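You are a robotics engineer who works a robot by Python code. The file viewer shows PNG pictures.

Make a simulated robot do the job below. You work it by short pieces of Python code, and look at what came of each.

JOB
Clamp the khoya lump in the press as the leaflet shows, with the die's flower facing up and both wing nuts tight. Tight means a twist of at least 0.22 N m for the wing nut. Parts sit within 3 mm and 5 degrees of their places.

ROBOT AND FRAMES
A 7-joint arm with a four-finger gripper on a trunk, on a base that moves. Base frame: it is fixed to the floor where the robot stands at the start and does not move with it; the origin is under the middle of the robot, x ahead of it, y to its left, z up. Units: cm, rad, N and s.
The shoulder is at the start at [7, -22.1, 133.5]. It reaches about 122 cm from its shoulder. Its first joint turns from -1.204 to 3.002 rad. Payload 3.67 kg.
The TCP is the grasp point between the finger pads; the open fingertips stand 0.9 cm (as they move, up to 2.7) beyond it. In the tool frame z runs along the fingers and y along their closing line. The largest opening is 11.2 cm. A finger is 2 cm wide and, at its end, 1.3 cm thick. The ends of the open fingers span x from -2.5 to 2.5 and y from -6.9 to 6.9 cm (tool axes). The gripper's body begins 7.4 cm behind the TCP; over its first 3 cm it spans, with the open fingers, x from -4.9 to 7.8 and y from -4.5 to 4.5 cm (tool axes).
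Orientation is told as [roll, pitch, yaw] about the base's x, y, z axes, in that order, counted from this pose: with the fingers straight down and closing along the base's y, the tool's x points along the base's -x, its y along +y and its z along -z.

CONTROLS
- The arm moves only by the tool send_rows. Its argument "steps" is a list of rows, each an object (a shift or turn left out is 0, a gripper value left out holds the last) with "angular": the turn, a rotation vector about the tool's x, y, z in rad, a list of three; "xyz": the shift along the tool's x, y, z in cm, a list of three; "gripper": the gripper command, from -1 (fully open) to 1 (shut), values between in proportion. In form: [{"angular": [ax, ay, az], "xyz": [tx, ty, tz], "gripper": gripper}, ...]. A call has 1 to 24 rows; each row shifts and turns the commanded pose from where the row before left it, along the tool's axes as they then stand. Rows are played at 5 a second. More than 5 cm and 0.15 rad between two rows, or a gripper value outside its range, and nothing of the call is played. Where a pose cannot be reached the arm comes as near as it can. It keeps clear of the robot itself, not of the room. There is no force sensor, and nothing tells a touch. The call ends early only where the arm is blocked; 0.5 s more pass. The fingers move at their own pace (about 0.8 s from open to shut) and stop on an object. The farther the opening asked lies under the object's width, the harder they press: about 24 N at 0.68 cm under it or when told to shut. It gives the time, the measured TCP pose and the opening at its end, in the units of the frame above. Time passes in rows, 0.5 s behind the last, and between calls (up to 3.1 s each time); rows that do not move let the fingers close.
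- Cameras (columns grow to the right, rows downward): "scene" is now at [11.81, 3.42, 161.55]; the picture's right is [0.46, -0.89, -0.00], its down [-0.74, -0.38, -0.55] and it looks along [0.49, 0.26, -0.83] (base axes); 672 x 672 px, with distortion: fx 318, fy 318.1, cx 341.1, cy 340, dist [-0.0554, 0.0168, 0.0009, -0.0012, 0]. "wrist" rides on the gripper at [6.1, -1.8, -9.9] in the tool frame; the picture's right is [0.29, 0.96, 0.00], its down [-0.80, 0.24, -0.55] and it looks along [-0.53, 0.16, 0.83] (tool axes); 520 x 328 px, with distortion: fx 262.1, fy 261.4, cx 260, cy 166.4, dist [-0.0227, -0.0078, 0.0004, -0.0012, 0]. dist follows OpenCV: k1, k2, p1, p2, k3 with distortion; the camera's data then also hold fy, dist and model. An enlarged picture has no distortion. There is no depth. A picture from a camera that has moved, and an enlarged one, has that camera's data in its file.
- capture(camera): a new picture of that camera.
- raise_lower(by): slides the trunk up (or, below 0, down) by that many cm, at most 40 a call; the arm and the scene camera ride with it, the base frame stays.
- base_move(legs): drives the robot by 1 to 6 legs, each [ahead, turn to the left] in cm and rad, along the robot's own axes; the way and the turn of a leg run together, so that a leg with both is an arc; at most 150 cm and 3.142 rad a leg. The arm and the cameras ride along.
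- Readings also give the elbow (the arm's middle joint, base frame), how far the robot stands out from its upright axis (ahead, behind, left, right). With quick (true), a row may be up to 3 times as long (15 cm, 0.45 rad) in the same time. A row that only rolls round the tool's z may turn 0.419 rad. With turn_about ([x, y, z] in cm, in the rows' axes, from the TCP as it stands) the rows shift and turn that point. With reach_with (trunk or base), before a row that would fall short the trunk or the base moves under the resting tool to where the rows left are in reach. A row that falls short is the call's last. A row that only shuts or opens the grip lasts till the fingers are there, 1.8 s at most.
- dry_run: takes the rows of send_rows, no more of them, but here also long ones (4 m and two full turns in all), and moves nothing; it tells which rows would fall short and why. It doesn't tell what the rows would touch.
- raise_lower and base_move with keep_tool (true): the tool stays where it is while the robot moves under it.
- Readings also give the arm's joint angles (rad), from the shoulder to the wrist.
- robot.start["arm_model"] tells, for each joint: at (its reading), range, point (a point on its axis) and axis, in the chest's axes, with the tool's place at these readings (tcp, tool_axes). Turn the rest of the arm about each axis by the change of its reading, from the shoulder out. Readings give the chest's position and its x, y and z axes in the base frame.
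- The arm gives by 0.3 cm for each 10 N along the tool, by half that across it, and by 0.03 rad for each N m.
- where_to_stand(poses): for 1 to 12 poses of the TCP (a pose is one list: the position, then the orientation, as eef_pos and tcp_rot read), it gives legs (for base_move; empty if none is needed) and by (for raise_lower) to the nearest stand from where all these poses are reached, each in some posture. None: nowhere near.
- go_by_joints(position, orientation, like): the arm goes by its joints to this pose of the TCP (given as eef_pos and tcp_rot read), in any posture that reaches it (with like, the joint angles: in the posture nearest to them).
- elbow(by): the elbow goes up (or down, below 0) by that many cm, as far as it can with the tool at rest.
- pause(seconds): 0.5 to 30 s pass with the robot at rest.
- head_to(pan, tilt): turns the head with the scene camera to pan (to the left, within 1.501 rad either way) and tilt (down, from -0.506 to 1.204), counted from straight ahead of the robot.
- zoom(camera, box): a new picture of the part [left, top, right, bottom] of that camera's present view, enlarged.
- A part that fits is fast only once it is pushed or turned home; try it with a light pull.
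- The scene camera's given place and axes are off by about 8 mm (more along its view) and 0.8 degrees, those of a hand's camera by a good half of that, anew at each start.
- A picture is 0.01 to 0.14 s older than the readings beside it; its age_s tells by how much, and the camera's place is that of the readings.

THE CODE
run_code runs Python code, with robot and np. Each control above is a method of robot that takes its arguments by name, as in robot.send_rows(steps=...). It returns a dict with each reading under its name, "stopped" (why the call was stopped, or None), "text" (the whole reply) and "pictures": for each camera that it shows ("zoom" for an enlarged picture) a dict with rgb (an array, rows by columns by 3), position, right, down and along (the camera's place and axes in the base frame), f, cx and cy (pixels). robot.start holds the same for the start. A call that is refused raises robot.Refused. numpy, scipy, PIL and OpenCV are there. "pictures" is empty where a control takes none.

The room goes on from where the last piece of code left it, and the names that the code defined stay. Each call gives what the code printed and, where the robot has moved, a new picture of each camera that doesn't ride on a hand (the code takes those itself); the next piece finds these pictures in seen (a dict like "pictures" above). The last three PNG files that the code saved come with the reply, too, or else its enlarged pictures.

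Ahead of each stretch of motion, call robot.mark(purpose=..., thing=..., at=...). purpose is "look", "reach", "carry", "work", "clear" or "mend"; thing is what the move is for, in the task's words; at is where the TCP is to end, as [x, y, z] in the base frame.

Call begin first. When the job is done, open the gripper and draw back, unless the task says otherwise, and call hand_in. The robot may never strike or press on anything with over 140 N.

Request:
begin()

```text
The code runs in /workdir/runs/start0.
clock: 0.0
eef_pos: [60.75, -33.84, 100.04]
tcp_rot: [0.001, 0.0, 0.0]
finger_gap: 11.19
joint angles: [2.269, 0.864, 0.398, 2.1, 1.702, 0.855, -2.218]
elbow: [35.66, -60.73, 153.24]
trunk travel left (down, up): [-78.3, 5.7]
robot x, y, heading: [-0.13, 0.05, 0.001]
stands out: [67.6, 28.0, 30.0, 70.8]
chest position: [-0.01, -0.1, 133.53]
chest axes: [[1.0, 0.0, -0.0002], [0.0, 1.0, 0.0006], [0.0002, -0.0006, 1.0]]
head pan, tilt: [0.478, 0.984]
at 0 s; pictures: scene
```

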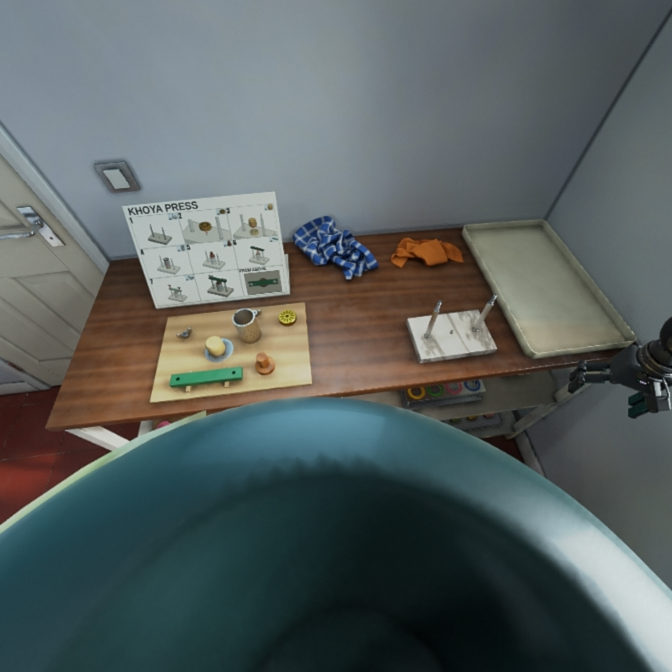

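```python
print(robot.start.keys())
print(robot.start['text'])
print(robot.start['arm_model'])
from PIL import Image
def sv(p,name): Image.fromarray(p['rgb']).save(name)
z=robot.zoom(camera='scene',box=[115,180,305,320]); sv(z['pictures']['zoom'],'leaf.png'); print(z['text'])
z=robot.zoom(camera='scene',box=[145,270,320,410]); sv(z['pictures']['zoom'],'board.png')
z=robot.zoom(camera='scene',box=[395,270,515,380]); sv(z['pictures']['zoom'],'base.png')
print({k:v for k,v in z['pictures']['zoom'].items() if k!='rgb'})
print({k:v for k,v in robot.start['pictures']['scene'].items() if k!='rgb'})
```

```text
dict_keys(['stopped', 'text', 'clock', 'eef_pos', 'tcp_rot', 'finger_gap', 'joint angles', 'elbow', 'trunk travel left (down, up)', 'robot x, y, heading', 'stands out', 'chest position', 'chest axes', 'head pan, tilt', 'pictures', 'arm_model'])
clock: 0.0
eef_pos: [60.75, -33.84, 100.04]
tcp_rot: [0.001, 0.0, 0.0]
finger_gap: 11.19
joint angles: [2.269, 0.864, 0.398, 2.1, 1.702, 0.855, -2.218]
elbow: [35.66, -60.73, 153.24]
trunk travel left (down, up): [-78.3, 5.7]
robot x, y, heading: [-0.13, 0.05, 0.001]
stands out: [67.6, 28.0, 30.0, 70.8]
chest position: [-0.01, -0.1, 133.53]
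chest axes: [[1.0, 0.0, -0.0002], [0.0, 1.0, 0.0006], [0.0002, -0.0006, 1.0]]
head pan, tilt: [0.478, 0.984]
{'at': [2.26858, 0.86481, 0.39863, 2.10033, 1.70135, 0.85504, -2.21762], 'range': [[-1.15192, 2.96706], [-0.40143, 2.56563], [-2.56563, 2.56563], [0.03491, 2.51327], [-2.86234, 2.86234], [-2.00713, 2.00713], [-3.00197, 3.00197]], 'point': [[6.97, -13.54, 0.02], [6.97, -22.07, 0.02], [14.73, -33.93, 6.53], [35.82, -60.7, 19.84], [45.89, -53.4, 10.12], [60.75, -33.77, -11.31], [60.75, -33.78, -16.81]], 'axis': [[0.0, -1.0, 0.0006], [0.6426, -0.0005, -0.7662], [0.4971, -0.7607, 0.4174], [0.2879, 0.5984, 0.7477], [0.4553, 0.6014, -0.6566], [-0.7978, 0.6029, -0.0011], [0.0006, -0.001, -1.0]], 'slides': [False, False, False, False, False, False, False], 'tcp': [60.76, -33.8, -33.46], 'tool_axes': [[-1.0, 0.0003, -0.0006], [0.0003, 1.0, -0.001], [0.0006, -0.001, -1.0]]}
3.41 times; it has an f, cx and cy of its own
{'position': array([ 11.81,   3.42, 161.55]), 'right': array([ 4.606e-01, -8.876e-01, -6.000e-04]), 'down': array([-0.7396, -0.3834, -0.5531]), 'along': array([ 0.4907,  0.2552, -0.8331]), 'f': 1730.2, 'cx': -294.0, 'cy': 419.8, 'age_s': 0.022}
{'position': array([ 11.81,   3.42, 161.55]), 'right': array([ 4.606e-01, -8.876e-01, -6.000e-04]), 'down': array([-0.7396, -0.3834, -0.5531]), 'along': array([ 0.4907,  0.2552, -0.8331]), 'f': 318.0, 'cx': 341.1, 'cy': 340.0, 'fy': 318.1, 'dist': array([-0.0554,  0.0168,  0.0009, -0.0012,  0.    ]), 'model': 'radial', 'age_s': 0.022}
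at 0 s; pictures: leaf.png, board.png, base.png
```

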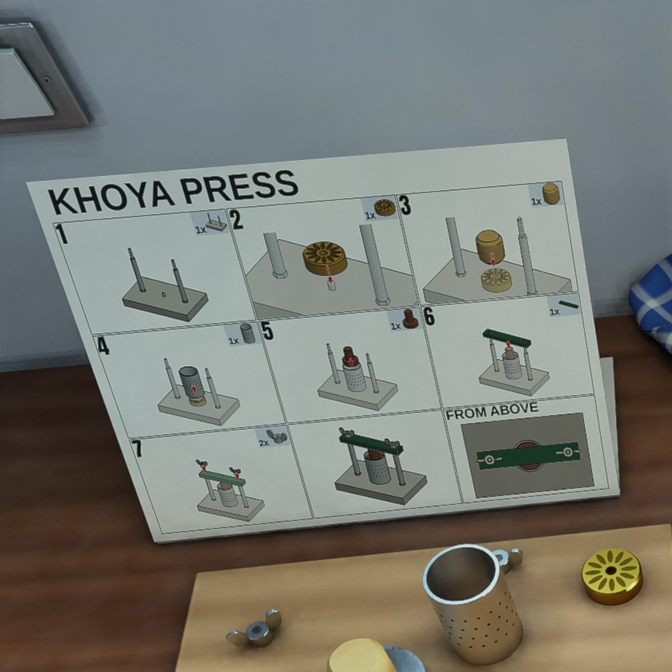

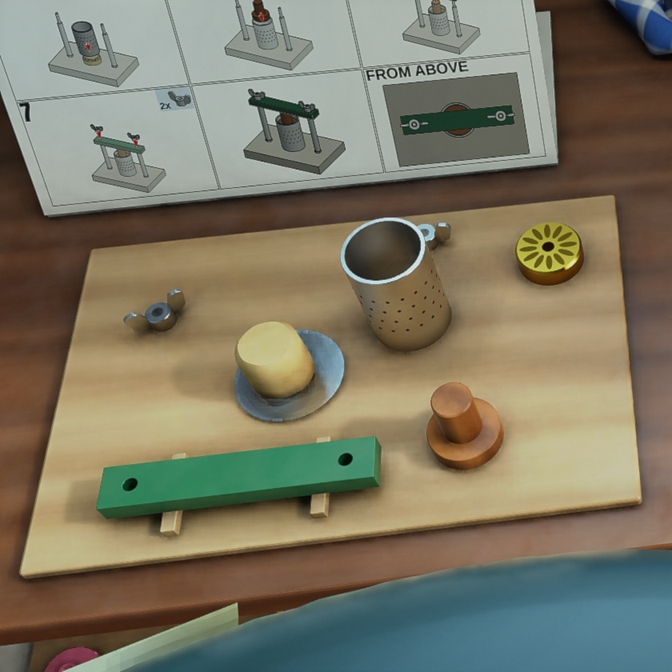

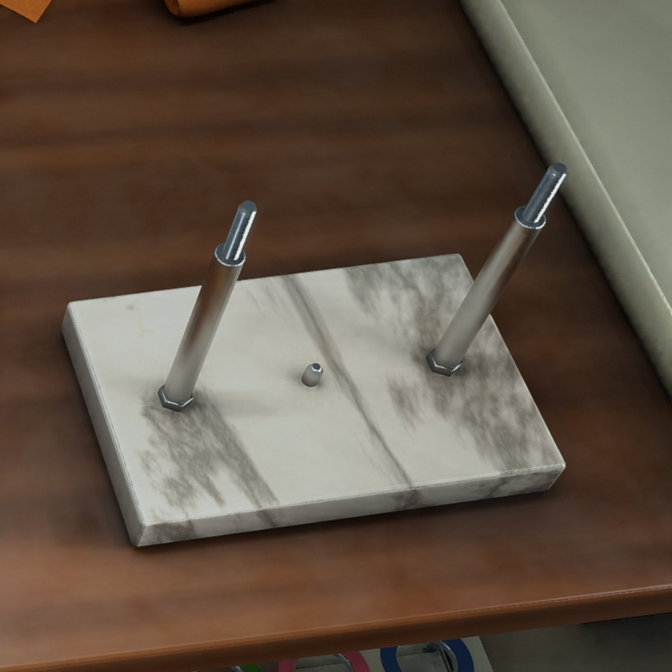

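```python
def zz(box,name,cam='scene'):
    z=robot.zoom(camera=cam,box=box); p=z['pictures']['zoom']; sv(p,name); return p
a=zz([175,195,280,255],'l1.png')
b=zz([135,235,240,310],'l2.png')
c=zz([200,235,300,305],'l3.png')
```

```text
at 0 s; pictures: l1.png, l2.png, l3.png
```

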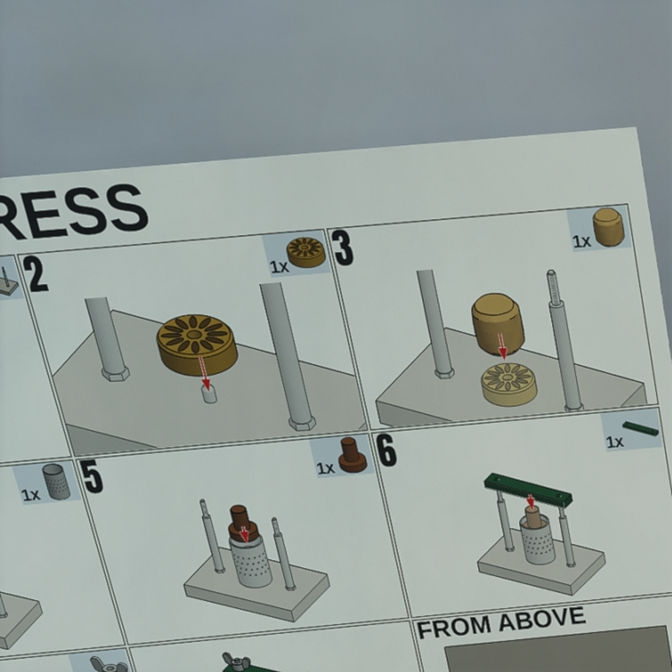

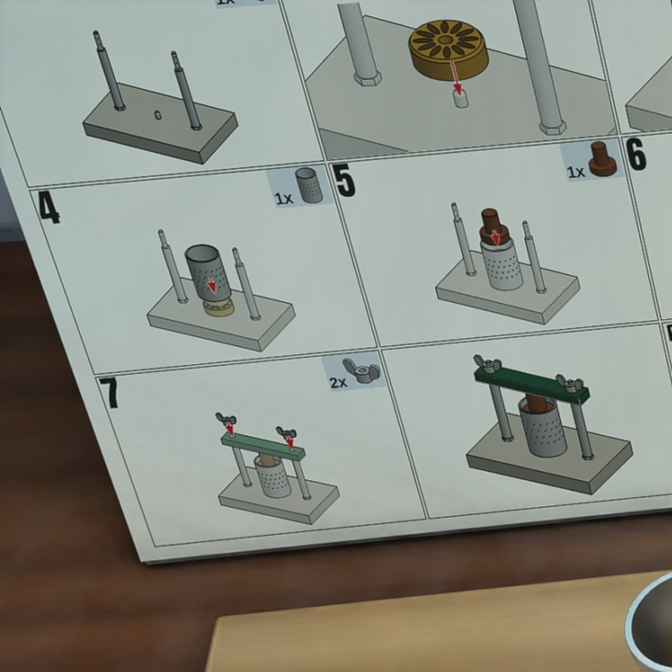

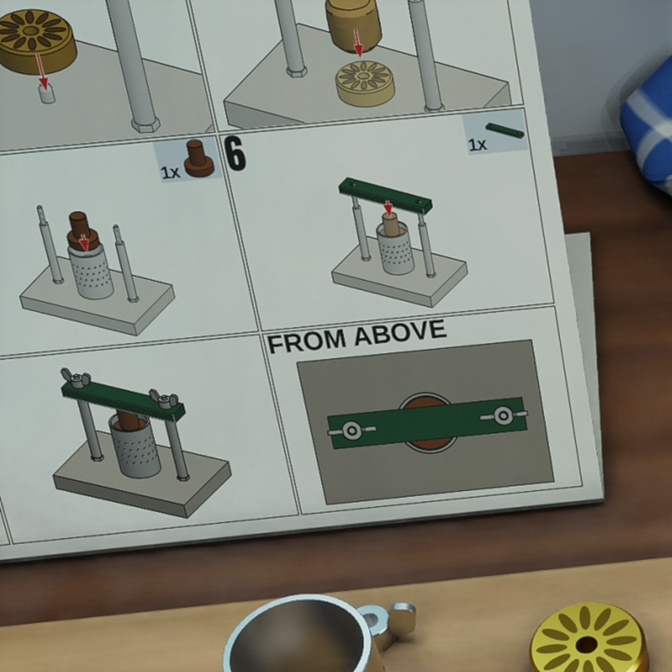

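```python
a=zz([225,295,305,355],'p1.png')
b=zz([165,315,245,375],'p2.png')
c=zz([160,335,290,405],'p3.png')
```

```text
at 0 s; pictures: p1.png, p2.png, p3.png
```

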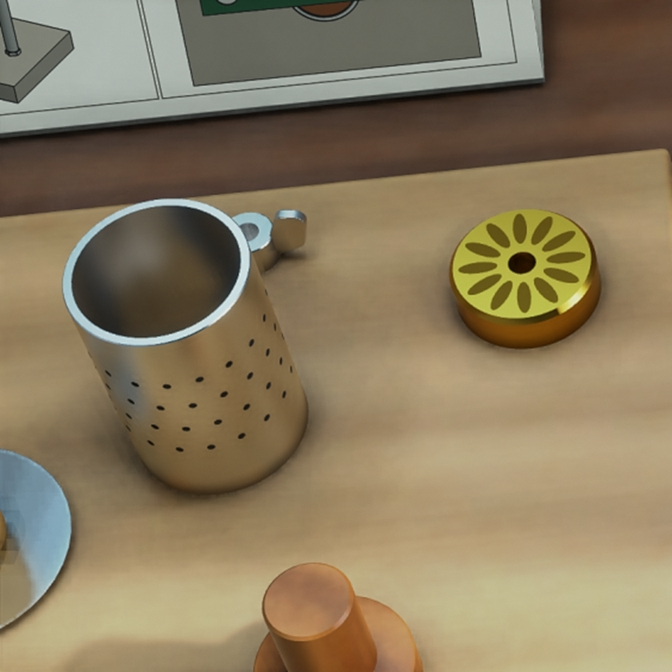

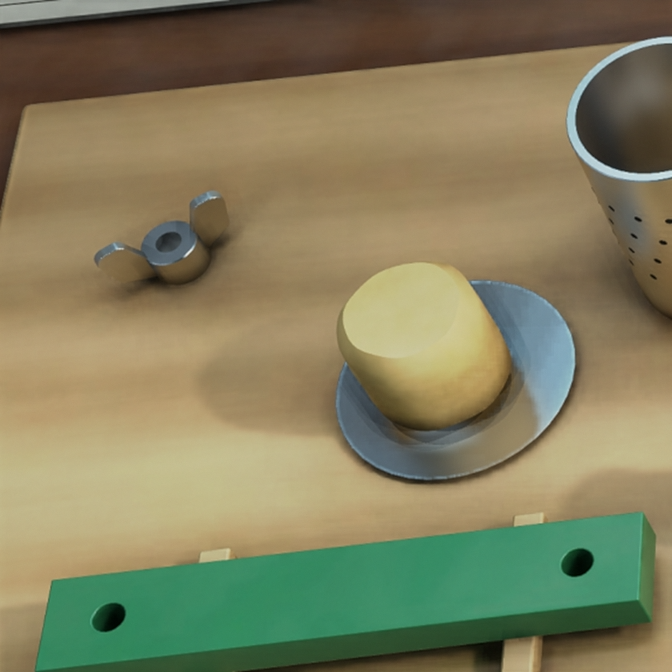

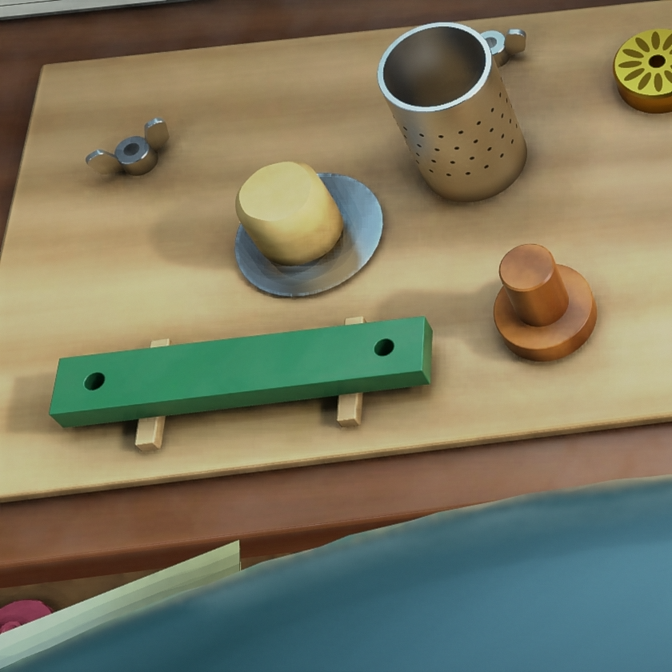

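```python
import cv2
from scipy.spatial.transform import Rotation as Rot
def ray(p,u,v):
    if 'dist' in p and p.get('dist') is not None:
        K=np.array([[p['f'],0,p['cx']],[0,p.get('fy',p['f']),p['cy']],[0,0,1.]])
        x,y=cv2.undistortPoints(np.array([[[u,v]]],float),K,np.array(p['dist'],float))[0,0]
    else:
        x=(u-p['cx'])/p['f']; y=(v-p['cy'])/p['f']
    d=x*np.array(p['right'])+y*np.array(p['down'])+np.array(p['along'])
    return np.array(p['position'],float),d/np.linalg.norm(d)
def hit(p,u,v,z):
    o,d=ray(p,u,v); return o+d*(z-o[2])/d[2]
def proj(p,P):
    P=np.atleast_2d(np.array(P,float))-p['position']
    c=np.stack([P@p['right'],P@p['down'],P@p['along']],1)
    if 'dist' in p and p.get('dist') is not None:
        K=np.array([[p['f'],0,p['cx']],[0,p.get('fy',p['f']),p['cy']],[0,0,1.]])
        return cv2.projectPoints(c,np.zeros(3),np.zeros(3),K,np.array(p['dist'],float))[0][:,0]
    return np.stack([c[:,0]/c[:,2]*p['f']+p['cx'],c[:,1]/c[:,2]*p['f']+p['cy']],1)
def tri(obs):
    A=np.zeros((3,3));b=np.zeros(3)
    for p,u,v in obs:
        o,d=ray(p,u,v); M=np.eye(3)-np.outer(d,d); A+=M;b+=M@o
    X=np.linalg.solve(A,b)
    return X,[float(np.linalg.norm(np.cross(X-ray(p,u,v)[0],ray(p,u,v)[1]))) for p,u,v in obs]
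P1,P2,P3=a,b,c
S0=robot.start['pictures']['scene']
r=robot.capture(camera='wrist'); W0=r['pictures']['wrist']; sv(W0,'w0.png')
print({k:v for k,v in W0.items() if k!='rgb'})
for z in (70,75,80,85):
    print(z,[hit(S0,u,v,z).round(1) for u,v in [(47,428),(630,348),(453,335),(288,318)]])
```

```text
{'position': array([ 54.51, -35.71, 109.79]), 'right': array([-2.873e-01,  9.578e-01, -1.000e-04]), 'down': array([0.7966, 0.239 , 0.5552]), 'along': array([ 0.5319,  0.1595, -0.8317]), 'f': 262.1, 'cx': 260.0, 'cy': 166.4, 'fy': 261.4, 'dist': array([-0.0227, -0.0078,  0.0004, -0.0012,  0.    ]), 'model': 'radial', 'age_s': 0.014}
70 [array([-3.2, 95.4, 70. ]), array([109.8, -60.7,  70. ]), array([85.7, -2.5, 70. ]), array([65.4, 53. , 70. ])]
75 [array([-2.3, 90.4, 75. ]), array([104.5, -57.2,  75. ]), array([81.7, -2.2, 75. ]), array([62.4, 50.3, 75. ])]
80 [array([-1.5, 85.4, 80. ]), array([ 99.1, -53.7,  80. ]), array([77.7, -1.9, 80. ]), array([59.5, 47.6, 80. ])]
85 [array([-0.7, 80.4, 85. ]), array([ 93.8, -50.2,  85. ]), array([73.6, -1.6, 85. ]), array([56.6, 44.9, 85. ])]
at 0 s; pictures: w0.png
```

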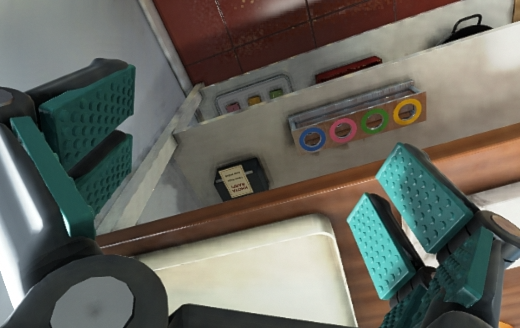

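```python
wz1=zz([280,80,520,320],'wz1.png','wrist')
sz1=zz([400,310,560,420],'sz1.png')
```

```text
at 0 s; pictures: wz1.png, sz1.png
```

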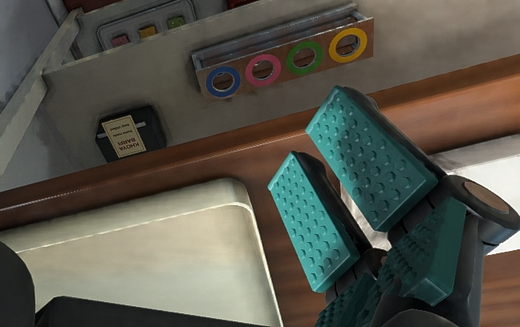

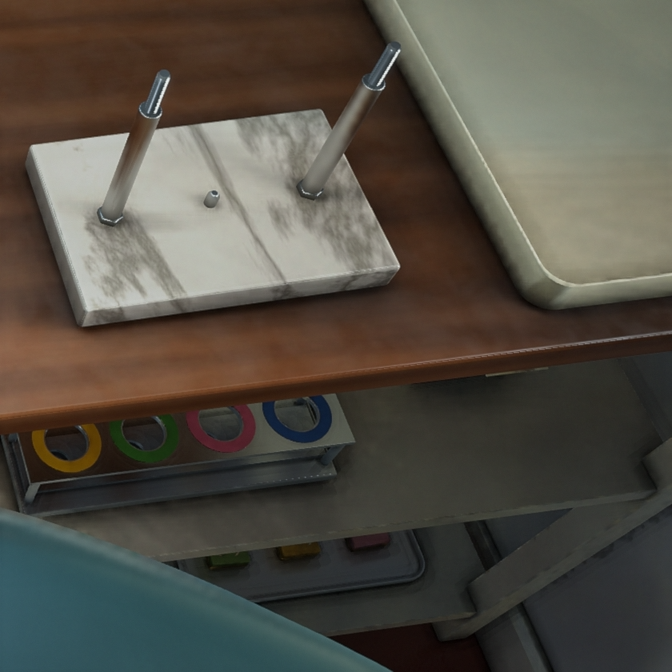

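```python
print(tri([(sz1,556,282),(wz1,246,204)]))
print(tri([(sz1,298,412),(wz1,222,81)]))
print(tri([(sz1,66,443),(wz1,348,46)]))
print(tri([(sz1,400,267),(wz1,340,178)]))
# table front edge
for z in (72,74,76,78,80):
    a=[hit(sz1,u,v,z) for u,v in [(0,415),(672,333)]]
    b=[hit(wz1,u,v,z) for u,v in [(0,206),(520,68)]]
    d=a[1]-a[0]; d/=np.linalg.norm(d); n=np.array([-d[1],d[0],0])
    print(z,d.round(3),[(x@n).round(2) for x in a+b])
```

```text
(array([ 73.53257081, -22.12873521,  90.38618365]), [0.34895033442835244, 0.34895033442835854])
(array([ 78.30901189, -16.16020803,  56.42053123]), [0.3942555006296943, 0.3942555006296876])
(array([66.07726858,  1.28485263, 56.40046393]), [0.2358917227168211, 0.23589172271681072])
(array([ 71.13004899, -13.4942466 ,  88.0520306 ]), [1.0105796292024662, 1.0105796292024753])
72 [ 0.573 -0.82   0.   ] [np.float64(51.62), np.float64(51.62), np.float64(56.81), np.float64(55.3)]
74 [ 0.573 -0.82   0.   ] [np.float64(50.72), np.float64(50.72), np.float64(55.09), np.float64(53.66)]
76 [ 0.573 -0.82   0.   ] [np.float64(49.83), np.float64(49.83), np.float64(53.36), np.float64(52.01)]
78 [ 0.573 -0.82   0.   ] [np.float64(48.94), np.float64(48.94), np.float64(51.64), np.float64(50.37)]
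80 [ 0.573 -0.82   0.   ] [np.float64(48.05), np.float64(48.05), np.float64(49.92), np.float64(48.73)]
at 0 s; pictures: none, as the robot has not moved
```

```python
Z={}
Z['die']=zz([268,298,308,338],'a.png')
Z['pegs']=zz([410,285,510,365],'b.png')
Z['cyl']=zz([222,300,272,350],'c.png')
for k in Z: print(k,Z[k]['f'],Z[k]['cx'],Z[k]['cy'])
```

```text
die 4739.1 1128.9 664.9
pegs 2076.8 -451.6 436.3
cyl 4209.8 1588.4 536.6
at 0 s; pictures: a.png, b.png, c.png
```

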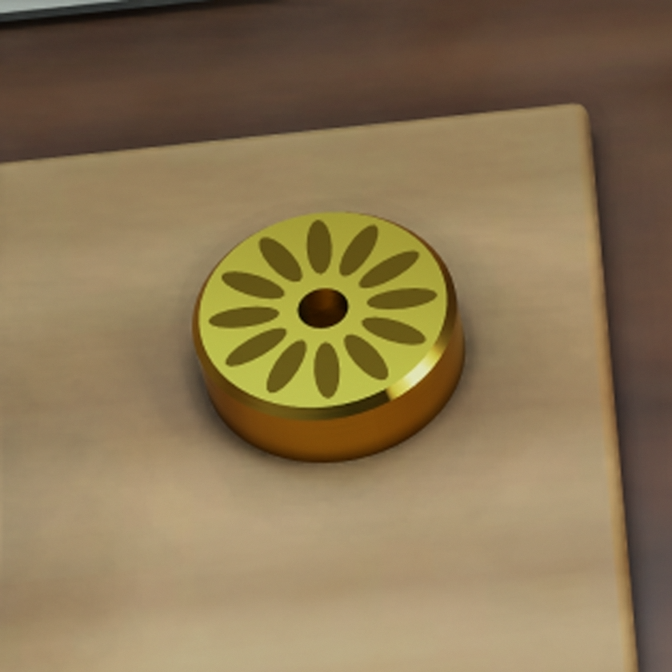

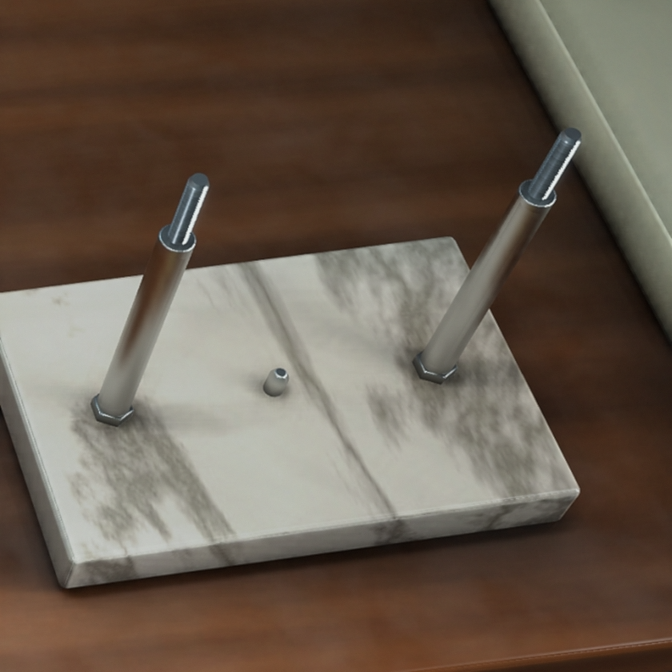

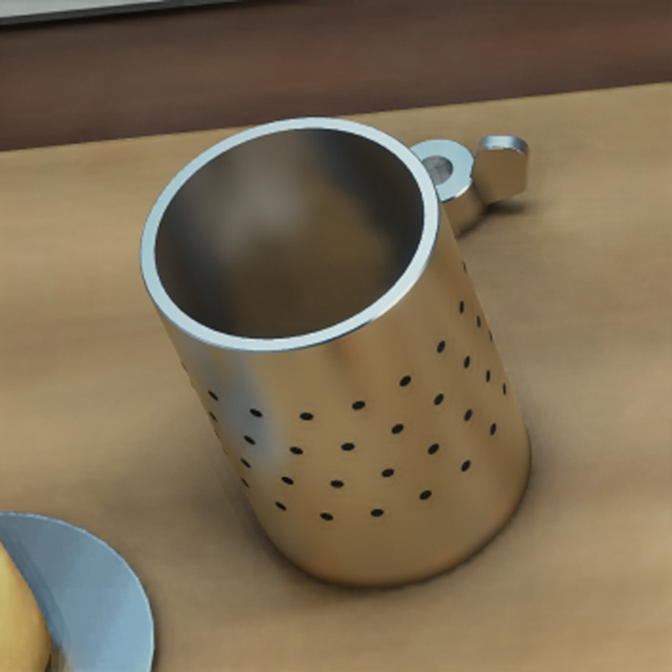

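```python
from scipy.optimize import least_squares
def circ(p,pts,z):
    X=np.array([hit(p,u,v,z) for u,v in pts])[:,:2]
    A=np.c_[2*X,np.ones(len(X))]; s=np.linalg.lstsq(A,(X**2).sum(1),rcond=None)[0]
    r=np.sqrt(s[2]+s[0]**2+s[1]**2)
    return s[:2],r,(np.linalg.norm(X-s[:2],axis=1)-r).std()
def zof(p,u,v,xy):
    o,d=ray(p,u,v); t=((np.array(xy[:2])-o[:2])@d[:2])/(d[:2]@d[:2]); X=o+t*d
    return X[2],np.linalg.norm(X[:2]-xy[:2])
ZT=86.5
p=Z['pegs']
# base
B=hit(p,68,588,ZT); zb,e=zof(p,74,564,B); print('base top',zb,e)
B=hit(p,561,521,ZT); print('base top',zof(p,579,491,B))
for u,v in [(74,564),(579,491),(452,237)]: print(hit(p,u,v,zb).round(2))
L=hit(p,112,412,zb);Rr=hit(p,435,369,zb);C=hit(p,274,386,zb);print(L,Rr,C,np.linalg.norm(L-Rr))
print('shoulder',zof(p,177,238,L),zof(p,538,194,Rr),'tip',zof(p,198,180,L),zof(p,571,134,Rr),'peg',zof(p,281,373,C))
zB=ZT+0.8
p=Z['die']
c,r,e=circ(p,[(215,405),(260,447),(322,461),(390,446),(440,412),(464,355)],zB);print('die',c,r,e,zof(p,323,308,c))
p=Z['cyl']
c,r,e=circ(p,[(275,548),(310,576),(370,588),(440,574),(500,532),(530,470)],zB);print('cyl',c,r,e,zof(p,290,233,c))
zc=zof(p,290,233,c)[0]
print(circ(p,[(141,255),(190,165),(310,117),(400,145),(439,210),(400,295),(265,351),(175,325)],zc))
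print(circ(p,[(155,255),(200,170),(310,128),(395,155),(424,210),(390,287),(265,338),(185,315)],zc))
p=P2
print('nutA',hit(p,168,242,zB+1.3),hit(p,108,250,zB+2.3),hit(p,208,195,zB+2.3))
print('nutB',hit(Z['cyl'],437,170,zB+1.3),hit(Z['cyl'],503,142,zB+2.3))
c,r,e=circ(p,[(380,408),(405,425),(440,429),(480,413),(510,375)],zB+0.4);print('lump',c,r,e,zof(p,400,310,c))
p=P3
c,r,e=circ(p,[(500,335),(520,355),(545,360),(580,345),(596,315)],zB);print('plunger',c,r,e,zof(p,527,267,c))
print('bar',hit(p,94,381,zB+2.6),hit(p,384,347,zB+2.6),hit(p,59,358,zB+2.6),hit(p,50,413,zB+2.6),hit(p,426,317,zB+2.6),hit(p,424,372,zB+2.6))
print('leaflet',hit(S0,155,307,ZT),hit(S0,290,293,ZT))
```

```text
base top 88.36171664323754 0.14975600005930564
base top (np.float64(88.7058830863359), np.float64(0.1640447765793358))
[59.22  4.01 88.36]
[ 72.21 -13.44  88.36]
[83.29 -5.42 88.36]
[67.07810259  5.08507829 88.36171664] [75.65201491 -6.56944606 88.36171664] [71.57535318 -0.65282285 88.36171664] 14.46858355584096
shoulder (np.float64(99.99880331748412), np.float64(0.16088124579675936)) (np.float64(99.90231156287207), np.float64(0.1276894889705116)) tip (np.float64(103.3226440039671), np.float64(0.22903645572933934)) (np.float64(103.26685158108788), np.float64(0.23505650439083667)) peg (np.float64(89.33859095654063), np.float64(0.015043645971177475))
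die [54.82116572 43.36292566] 2.5333878722469216 0.011929181533503672 (np.float64(88.85904438985678), np.float64(0.022282211088576802))
cyl [45.20974472 49.6040117 ] 2.9154508780605464 0.008176110774244929 (np.float64(95.71813819428381), np.float64(0.037191511712040874))
(array([45.18666197, 49.63404135]), np.float64(2.8884858551386325), np.float64(0.028310899943629172))
(array([45.20242977, 49.65096685]), np.float64(2.610912935973401), np.float64(0.02353110173743605))
nutA [36.39464708 65.96547511 88.6       ] [34.87986189 66.66895092 89.6       ] [38.1699703  65.27122951 89.6       ]
nutB [51.70068103 52.81277642 88.6       ] [52.45697229 51.3176341  89.6       ]
lump [36.94969213 54.87153205] 2.2851559677156126 0.014542388956273616 (np.float64(91.53226685175242), np.float64(0.14538366678168288))
plunger [38.7716426  40.13102491] 2.5581025058203974 0.015097013877088799 (np.float64(92.39289052499639), np.float64(0.002418646114070297))
bar [24.49858357 56.65305584 89.9       ] [32.61733914 45.10148144 89.9       ] [24.65559927 59.11588357 89.9       ] [22.19865412 57.32038075 89.9       ] [34.96687051 44.28327696 89.9       ] [32.41443102 42.46385941 89.9       ]
leaflet [40.41104898 83.26537329 86.5       ] [64.38220003 48.88068994 86.5       ]
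at 0 s; pictures: none, as the robot has not moved
```

```python
poses={'die':[54.8,43.4,89.5,0,0,0.63],'lump':[36.9,54.9,90.5,0,0,0.63],'cyl':[45.2,49.6,94,0,0,0.63],'pl':[38.8,40.1,92,0,0,0.63],
'bar':[28.5,50.9,91,0,0,0.613+np.pi/2],'bar2':[28.5,50.9,91,0,0,0.613-np.pi/2],'nA':[36.4,66,91,0,0,-0.38],'nB':[51.7,52.8,91,0,0,-1.1],
'press':[71.5,-0.7,90,0,0,0.63],'pressR':[75.6,-6.6,105,0,0,0.63],'pressL':[67,5,112,0,0,0.63]}
for k,v in poses.items():
    print(k,robot.where_to_stand(poses=[v])['text'])
print(robot.where_to_stand(poses=list(poses.values()))['text'])
g=zz([560,310,672,430],'g.png')
```

```text
die legs: [[0.0, -1.571], [-7.5, 0.0], [0.0, 1.571]]
by: 0.0
lump legs: [[0.0, -1.571], [-7.5, 0.0], [0.0, 1.571]]
by: 0.0
cyl legs: [[0.0, -1.571], [-7.5, 0.0], [0.0, 1.571]]
by: 0.0
pl legs: []
by: 0.0
bar legs: [[0.0, -1.571], [-7.5, 0.0], [0.0, 1.571]]
by: 0.0
bar2 legs: [[0.0, -1.571], [-7.5, 0.0], [0.0, 1.571]]
by: 0.0
nA legs: [[0.0, -1.571], [-22.5, 0.0], [0.0, 1.571]]
by: 0.0
nB legs: [[0.0, 0.785], [10.61, 0.0], [0.0, -0.785]]
by: 0.0
press legs: []
by: 0.0
pressR legs: []
by: 0.0
pressL legs: []
by: 0.0
legs: [[0.0, -1.571], [-22.5, 0.0], [0.0, 1.571]]
by: 0.0
at 0 s; pictures: scene, g.png
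```

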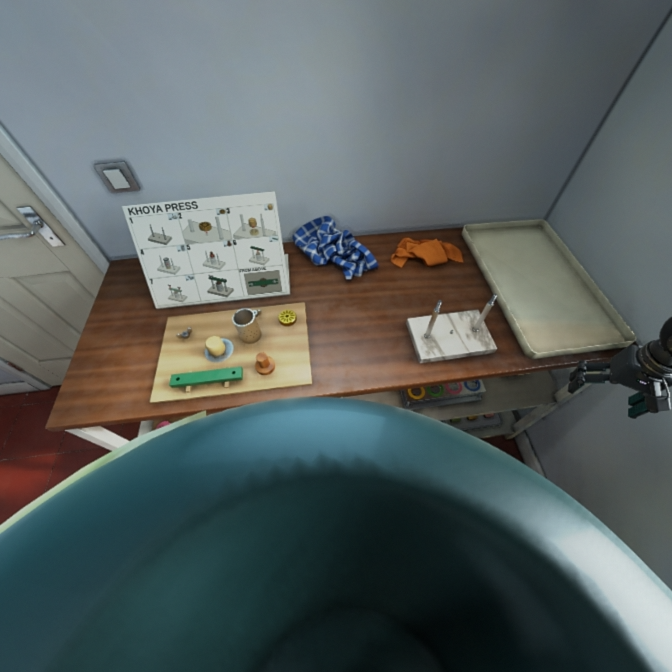

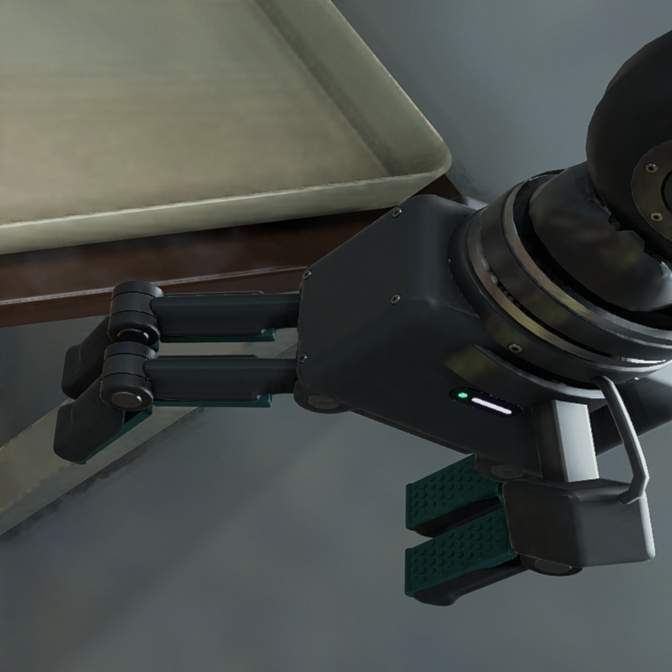

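```python
AM=robot.start['arm_model']
R0=np.diag([-1.,1,-1])
def Rof(rpy): return Rot.from_euler('xyz',rpy).as_matrix()@R0
def rpyof(R): return Rot.from_matrix(R@R0.T).as_euler('xyz')
q0=np.array(AM['at']); lo,hi=np.array(AM['range']).T
def fk(q):
    R=np.eye(3);t=np.zeros(3);pts=[]
    for i in range(7):
        a=np.array(AM['axis'][i]);a=a/np.linalg.norm(a);p=np.array(AM['point'][i])
        pts.append(R@p+t)
        Ri=Rot.from_rotvec(a*(q[i]-q0[i])).as_matrix()
        t=t+R@(p-Ri@p);R=R@Ri
    return R@np.array(AM['tcp'])+t,R@np.array(AM['tool_axes']).T,pts
def ik(P,yaw,h,base=(0,0),q=None):
    Rz=Rot.from_euler('z',-h).as_matrix()
    Pc=Rz@(np.array(P)-[base[0],base[1],133.5]);Rc=Rz@Rof([0,0,yaw])
    qs=q0.copy() if q is None else q
    def f(q):
        p,R,_=fk(q); return np.r_[p-Pc,30*Rot.from_matrix(R@Rc.T).as_rotvec(),0.05*(q-qs)[:6]]
    s=least_squares(f,qs,bounds=(lo-[0,0,0,0,0,0,9],hi+[0,0,0,0,0,0,9])); return s.x,np.abs(s.fun[:6]).max()
for h in (0.6,0.75,0.9):
    print('h',h)
    for k,v in poses.items():
        q,e=ik(v[:3],v[5],h); print('  ',k,q.round(2),round(e,2),fk(q)[2][3].round(0))
```

```text
h 0.6
   die [ 1.84  0.17  0.76  1.7   1.81  0.8  -1.85] 0.0 [ 58. -28.  11.]
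   lump [ 1.81 -0.13  0.88  1.61  1.85  0.86 -1.62] 0.0 [ 57. -12.  10.]
   cyl [ 1.88  0.03  0.85  1.7   1.86  0.85 -1.72] 0.0 [ 57. -21.  13.]
   pl [ 1.9   0.07  0.81  1.97  1.64  0.78 -1.43] 0.0 [ 57. -23.  15.]
   bar [ 1.84 -0.18  0.9   1.77  1.75  0.83 -2.94] 0.0 [ 56. -10.  11.]
   bar2 [ 1.84 -0.18  0.9   1.77  1.75  0.83  0.2 ] 0.0 [ 56. -10.  11.]
   nA [ 1.73 -0.28  0.91  1.27  1.99  0.97 -0.79] 0.0 [56. -5.  6.]
   nB [ 1.8   0.02  0.83  1.52  1.92  0.88 -0.17] 0.0 [ 58. -21.   9.]
   press [ 2.14  0.94  0.31  2.03  1.55  0.74 -2.29] 0.0 [ 35. -64.  14.]
   pressR [ 2.59  1.1   0.16  2.05  1.76  1.01 -2.58] 0.0 [ 23. -68.  19.]
   pressL [ 2.53  0.94  0.4   2.19  1.84  1.04 -2.31] 0.0 [ 28. -63.  24.]
h 0.75
   die [ 1.88  0.32  0.69  1.79  1.76  0.76 -1.78] 0.0 [ 56. -36.  12.]
   lump [ 1.83  0.02  0.82  1.7   1.81  0.82 -1.54] 0.0 [ 58. -20.  11.]
   cyl [ 1.91  0.18  0.78  1.79  1.82  0.82 -1.65] 0.0 [ 57. -29.  15.]
   pl [ 1.93  0.21  0.74  2.05  1.58  0.76 -1.33] 0.0 [ 56. -30.  16.]
   bar [ 1.86 -0.04  0.85  1.85  1.71  0.8  -2.85] 0.0 [ 57. -17.  13.]
   bar2 [ 1.86 -0.04  0.85  1.85  1.71  0.8   0.29] 0.0 [ 57. -17.  13.]
   nA [ 1.76 -0.11  0.87  1.38  1.96  0.92 -0.71] 0.0 [ 58. -13.   7.]
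   nB [ 1.84  0.19  0.77  1.62  1.88  0.83 -0.09] 0.0 [ 57. -29.  11.]
   press [ 2.37  1.14  0.07  2.09  1.48  0.77 -2.27] 0.0 [ 25. -69.  13.]
   pressR [ 2.88  0.94 -0.35  2.1   1.91  0.76 -2.67] 0.0 [ 18. -65.  28.]
   pressL [ 2.83  1.03  0.05  2.25  1.82  1.03 -2.31] 0.0 [ 19. -67.  24.]
h 0.9
   die [ 1.92  0.48  0.6   1.87  1.7   0.73 -1.7 ] 0.0 [ 52. -44.  13.]
   lump [ 1.87  0.17  0.76  1.79  1.76  0.79 -1.45] 0.0 [ 57. -28.  13.]
   cyl [ 1.95  0.34  0.71  1.88  1.77  0.79 -1.57] 0.0 [ 54. -37.  16.]
   pl [ 1.96  0.35  0.67  2.13  1.51  0.74 -1.24] 0.0 [ 54. -38.  16.]
   bar [ 1.89  0.1   0.79  1.93  1.66  0.77 -2.76] 0.0 [ 57. -25.  14.]
   bar2 [1.89 0.1  0.79 1.93 1.66 0.77 0.38] 0.0 [ 57. -25.  14.]
   nA [ 1.8   0.05  0.82  1.49  1.93  0.88 -0.64] 0.0 [ 58. -22.   9.]
   nB [ 1.88  0.35  0.69  1.71  1.84  0.8  -0.02] 0.0 [ 55. -38.  13.]
   press [ 2.59  1.   -0.39  2.13  1.54  0.48 -2.24] 0.0 [ 24. -67.  21.]
   pressR [ 2.97  0.79 -0.69  2.14  2.14  0.53 -2.86] 0.0 [ 16. -61.  34.]
   pressL [ 2.97  0.65 -0.43  2.31  2.14  0.6  -2.57] 0.0 [ 17. -55.  39.]
at 0 s; pictures: none, as the robot has not moved
```

```python
from scipy.interpolate import CubicSpline
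ST={'p':np.array(robot.start['eef_pos'],float),'R':Rof([0,0,0.0]),'g':-1.0,'last':robot.start}
def rows_for(Ps,Rs,Gs=None):
    p,R=ST['p'].copy(),ST['R'].copy();rows=[]
    for i,(P,Rn) in enumerate(zip(Ps,Rs)):
        row={'xyz':[float(x) for x in R.T@(P-p)],'angular':[float(x) for x in Rot.from_matrix(R.T@Rn).as_rotvec()]}
        if Gs is not None and Gs[i] is not None: row['gripper']=float(Gs[i])
        rows.append(row);p,R=np.array(P,float),Rn
    return rows
def show(r):
    print('t',r['clock'],'pos',r['eef_pos'],'rot',r['tcp_rot'],'gap',r['finger_gap'],'stopped',r['stopped'],'q',r['joint angles'])
    print('   cmd',ST['p'].round(2),rpyof(ST['R']).round(3),'err',(np.array(r['eef_pos'])-ST['p']).round(2),Rot.from_matrix(Rof(r['tcp_rot'])@ST['R'].T).as_rotvec().round(3))
def play(Ps,Rs,Gs=None,quiet=False):
    rows=rows_for(Ps,Rs,Gs)
    assert len(rows)<=24,len(rows)
    r=robot.send_rows(steps=rows)
    ST['p'],ST['R']=np.array(Ps[-1],float),Rs[-1];ST['last']=r
    if Gs is not None:
        gs=[g for g in Gs if g is not None]
        if gs: ST['g']=gs[-1]
    if not quiet: show(r)
    if r['stopped']: print(r['text'])
    return r
def plan(way,yaw=None,R=None,g=None,vmax=4.5,wmax=0.13,n=None,rfrac=(0,1),gat=0.0,blend=3.0):
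    # polyline with rounded corners, eased at both ends
    W=[ST['p']]+[np.array(w,float) for w in way]
    pts=[W[0]]
    for i in range(1,len(W)-1):
        a,b,c=W[i-1],W[i],W[i+1]
        d=min(blend,np.linalg.norm(a-b)*0.5,np.linalg.norm(c-b)*0.5)
        A=b+(a-b)/np.linalg.norm(a-b)*d;C=b+(c-b)/np.linalg.norm(c-b)*d
        pts+=[(1-t)**2*A+2*t*(1-t)*b+t*t*C for t in np.linspace(0,1,12)]
    pts.append(W[-1]);pts=np.array(pts)
    s=np.r_[0,np.cumsum(np.linalg.norm(np.diff(pts,axis=0),axis=1))];L=s[-1]
    Ra=ST['R'];Rb=R if R is not None else (Rof([0,0,yaw]) if yaw is not None else Ra)
    rv=Rot.from_matrix(Rb@Ra.T).as_rotvec();ang=np.linalg.norm(rv)
    def prof(n):
        k=np.arange(n)+0.5;v=np.minimum(1,np.minimum((k+0.5)/2.5,(n-k+0.3)/3.0));return np.cumsum(v)/v.sum()
    def rp(u): return np.clip((u-rfrac[0])/(rfrac[1]-rfrac[0]),0,1)
    if n is None:
        n=1
        while True:
            u=prof(n);du=np.diff(np.r_[0,u]).max();dr=np.diff(np.r_[0,rp(u)]).max()
            if du*L<=vmax and dr*ang<=wmax: break
            n+=1
    u=prof(n)
    Ps=[np.array([np.interp(x*L,s,pts[:,j]) for j in range(3)]) for x in u]
    Rs=[Rot.from_rotvec(rv*x).as_matrix()@Ra for x in rp(u)]
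    Gs=None if g is None else [g if x>=gat else None for x in u]
    return Ps,Rs,Gs
def move(way,**k):
    q=k.pop('quiet',False)
    return play(*plan(way,**k),quiet=q)
robot.mark(purpose='reach',thing='die',at=[54.8,43.4,90.5])
r=move([[60.75,-33.84,111]])
r=robot.base_move(legs=[[0,0.65]]);print(r['text'])
r=robot.head_to(pan=-0.15,tilt=0.984);print(r['text'])
```

```text
t 1.2 pos [60.77, -34.0, 110.86] rot [0.003, -0.002, 0.0] gap 11.19 stopped None q [2.464, 0.916, 0.429, 2.129, 1.85, 1.025, -2.306]
   cmd [ 60.75 -33.84 111.  ] [0. 0. 0.] err [ 0.02 -0.16 -0.14] [ 0.003 -0.002  0.   ]
clock: 3.7
eef_pos: [68.7, 10.86, 110.86]
tcp_rot: [0.001, 0.001, 0.667]
finger_gap: 11.19
joint angles: [2.463, 0.916, 0.429, 2.128, 1.852, 1.026, -2.306]
elbow: [62.58, -30.56, 157.25]
trunk travel left (down, up): [-78.3, 5.7]
robot x, y, heading: [-0.13, -0.07, 0.662]
stands out: [67.5, 28.0, 30.0, 72.4]
chest position: [0.0, -0.01, 133.55]
chest axes: [[0.7862, 0.618, -0.0005], [-0.618, 0.7862, 0.0002], [0.0005, 0.0001, 1.0]]
head pan, tilt: [0.478, 0.984]
clock: 5.2
eef_pos: [68.83, 10.77, 110.96]
tcp_rot: [0.0, -0.001, 0.665]
finger_gap: 11.19
joint angles: [2.463, 0.916, 0.429, 2.128, 1.852, 1.026, -2.306]
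elbow: [62.25, -30.63, 157.21]
trunk travel left (down, up): [-78.3, 5.7]
robot x, y, heading: [-0.14, -0.08, 0.66]
stands out: [67.5, 28.0, 30.0, 72.5]
chest position: [0.19, -0.12, 133.42]
chest axes: [[0.7866, 0.6175, -0.0002], [-0.6175, 0.7866, 0.0006], [0.0006, -0.0003, 1.0]]
head pan, tilt: [-0.15, 0.984]
at 5 s; pictures: scene
```

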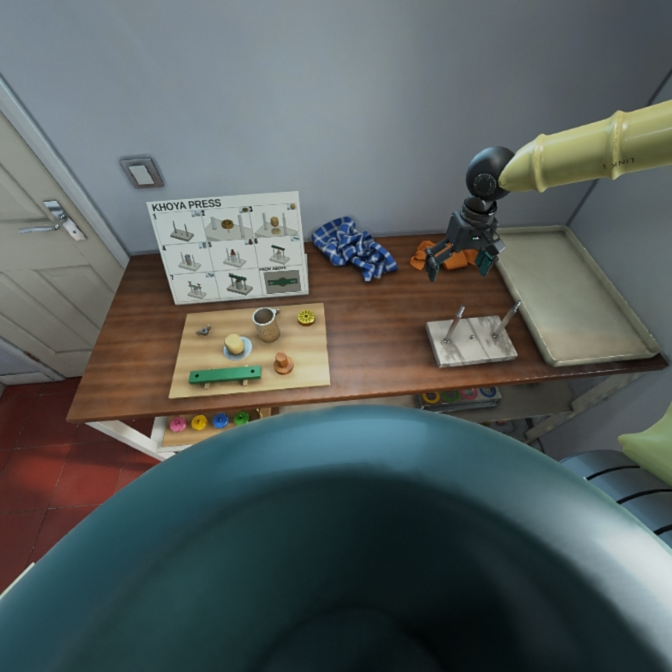

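```python
H=0.666
ST['p']=np.array([68.72,10.88,111.0]);ST['R']=Rof([0,0,H])
S1=seen['scene'];print({k:v for k,v in S1.items() if k!='rgb'})
V={}
def cap(name):
    r=robot.capture(camera='wrist');p=r['pictures']['wrist'];p['cmd']=(ST['p'].copy(),ST['R'].copy());p['read']=ST['last'];V[name]=p;sv(p,name+'.png');return p
p=cap('w1');print({k:v for k,v in p.items() if k not in('rgb','read')})
Z['pegs1']=zz([420,285,530,375],'b.png')
```

```text
{'position': array([ 10.66,   6.78, 161.54]), 'right': array([ 4.931e-01, -8.699e-01, -6.000e-04]), 'down': array([-0.7251, -0.4107, -0.5528]), 'along': array([ 0.4807,  0.273 , -0.8333]), 'f': 318.0, 'cx': 341.1, 'cy': 340.0, 'fy': 318.1, 'dist': array([-0.0554,  0.0168,  0.0009, -0.0012,  0.    ]), 'model': 'radial', 'age_s': 0.029}
{'position': array([ 65.16,   5.51, 120.78]), 'right': array([-0.8182,  0.5749,  0.0012]), 'down': array([0.4795, 0.6813, 0.5531]), 'along': array([ 0.3172,  0.4531, -0.8331]), 'f': 262.1, 'cx': 260.0, 'cy': 166.4, 'fy': 261.4, 'dist': array([-0.0227, -0.0078,  0.0004, -0.0012,  0.    ]), 'model': 'radial', 'age_s': 0.02, 'cmd': (array([ 68.72,  10.88, 111.  ]), array([[-0.78629933, -0.61784574,  0.        ],
       [-0.61784574,  0.78629933,  0.        ],
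       [ 0.        ,  0.        , -1.        ]]))}
at 5 s; pictures: w1.png, b.png
```

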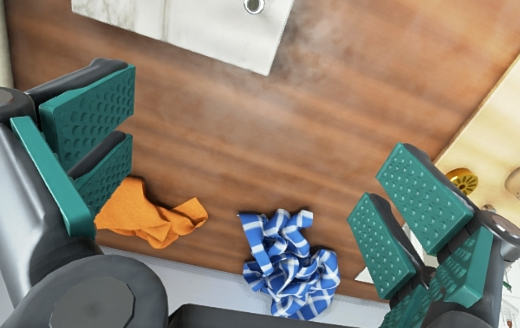

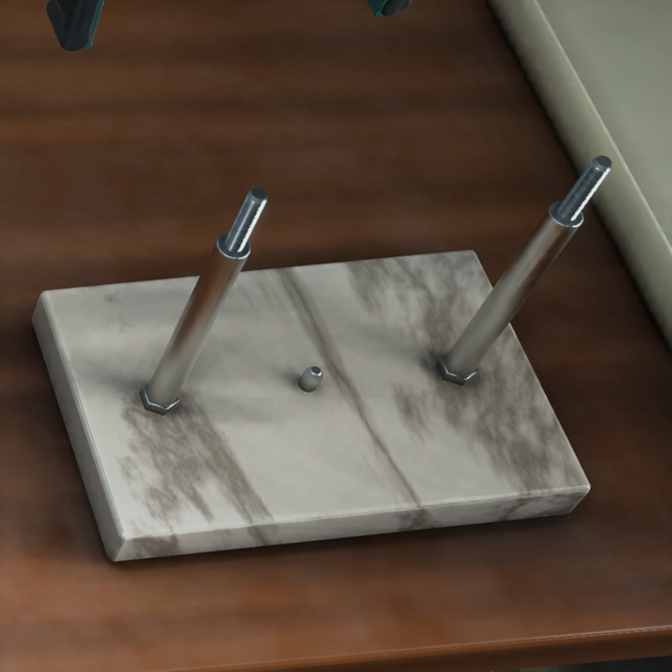

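```python
def wz(box,name):
    p=zz(box,name+'.png','wrist');p['cmd']=(ST['p'].copy(),ST['R'].copy());p['read']=ST['last'];V[name]=p;return p
wz([200,0,330,82],'w1a');wz([420,145,520,208],'w1b');wz([50,0,140,57],'w1c')
print(V['w1a']['position'],V['w1a']['f'])
```

```text
[ 65.16   5.51 120.78] 1015.8
at 5 s; pictures: w1a.png, w1b.png, w1c.png
```

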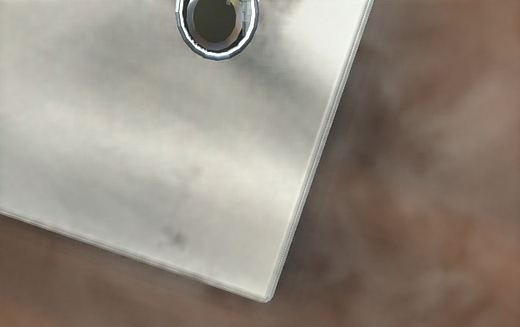

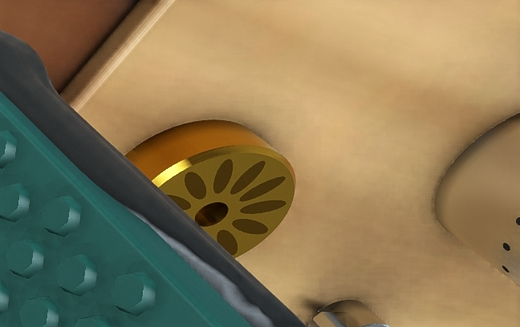

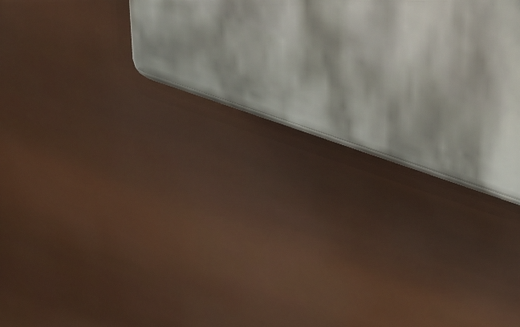

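```python
print('FL corner',tri([(Z['pegs1'],41,292),(V['w1a'],270,304)]))
print('FR corner',tri([(Z['pegs1'],475,251),(V['w1c'],134,74)]))
print('tipL',tri([(Z['pegs1'],258,193),(V['w1a'],215,19)]))
print('die',tri([(Z['die'],323,308),(V['w1b'],211,214)]))
Z['die1']=zz([286,297,326,337],'a.png')
Z['board1']=zz([170,290,335,400],'b.png')
```

```text
FL corner (array([68.8722308 , 12.28851652, 90.30542323]), [0.1874628773652884, 0.187462877365296])
FR corner (array([82.28179008, -5.07842139, 89.20378759]), [0.2588833838190817, 0.25888338381908554])
tipL (array([ 65.64191846,   5.53283374, 104.86538999]), [0.1389017078444304, 0.13890170784442937])
die (array([54.01820986, 42.65268973, 90.22496792]), [0.02469712153041513, 0.02469712153043805])
at 5 s; pictures: a.png, b.png
```

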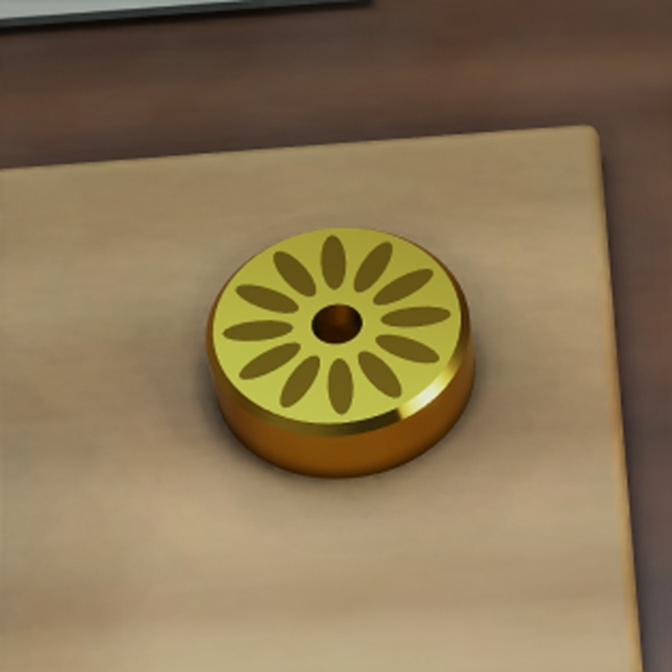

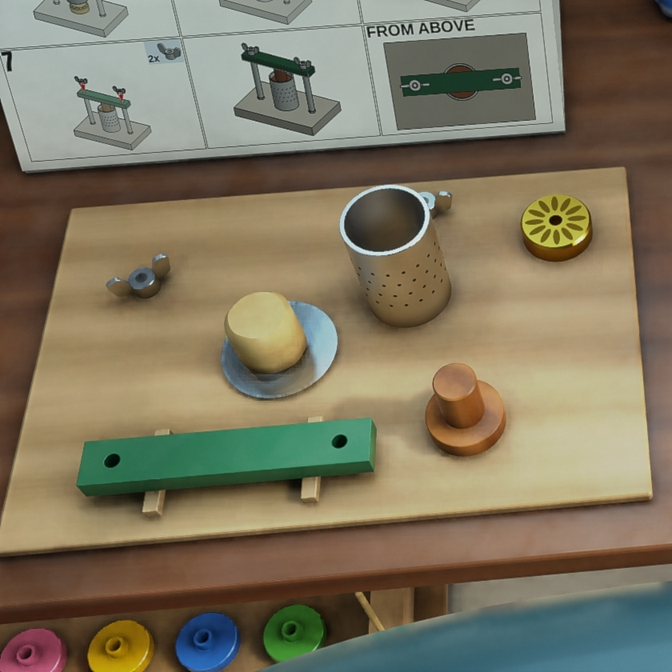

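```python
wz([20,50,170,215],'fL');wz([335,135,485,305],'fR')
for k in('fL','fR'):
    im=cv2.resize(V[k]['rgb'],None,fx=2,fy=2,interpolation=cv2.INTER_CUBIC);Image.fromarray(im).save(k+'.png')
def intool(p,P,R):
    q=dict(p);q['position']=R.T@(p['position']-P)
    for k in('right','down','along'):q[k]=R.T@p[k]
    return q
for k,rd in(('w1',None),):
    q=intool(V[k],*V[k]['cmd']);print(q['position'],q['right'],q['down'],q['along'])
q=intool(W0,np.array([60.75,-33.84,100.04]),Rof([0.001,0,0]));print(q['position'],q['right'],q['down'],q['along'])
```

```text
[ 6.11705725 -2.02289658 -9.78      ] [ 0.2881506   0.95756487 -0.0012    ] [-0.79796883  0.2394487  -0.5531    ] [-0.52936005  0.16029156  0.8331    ]
[ 6.24       -1.86024907 -9.75186512] [0.2873     0.95779942 0.0010578 ] [-0.7966      0.23955508 -0.55496072] [-0.5319      0.15866822  0.83185908]
at 5 s; pictures: fL.png, fR.png
```

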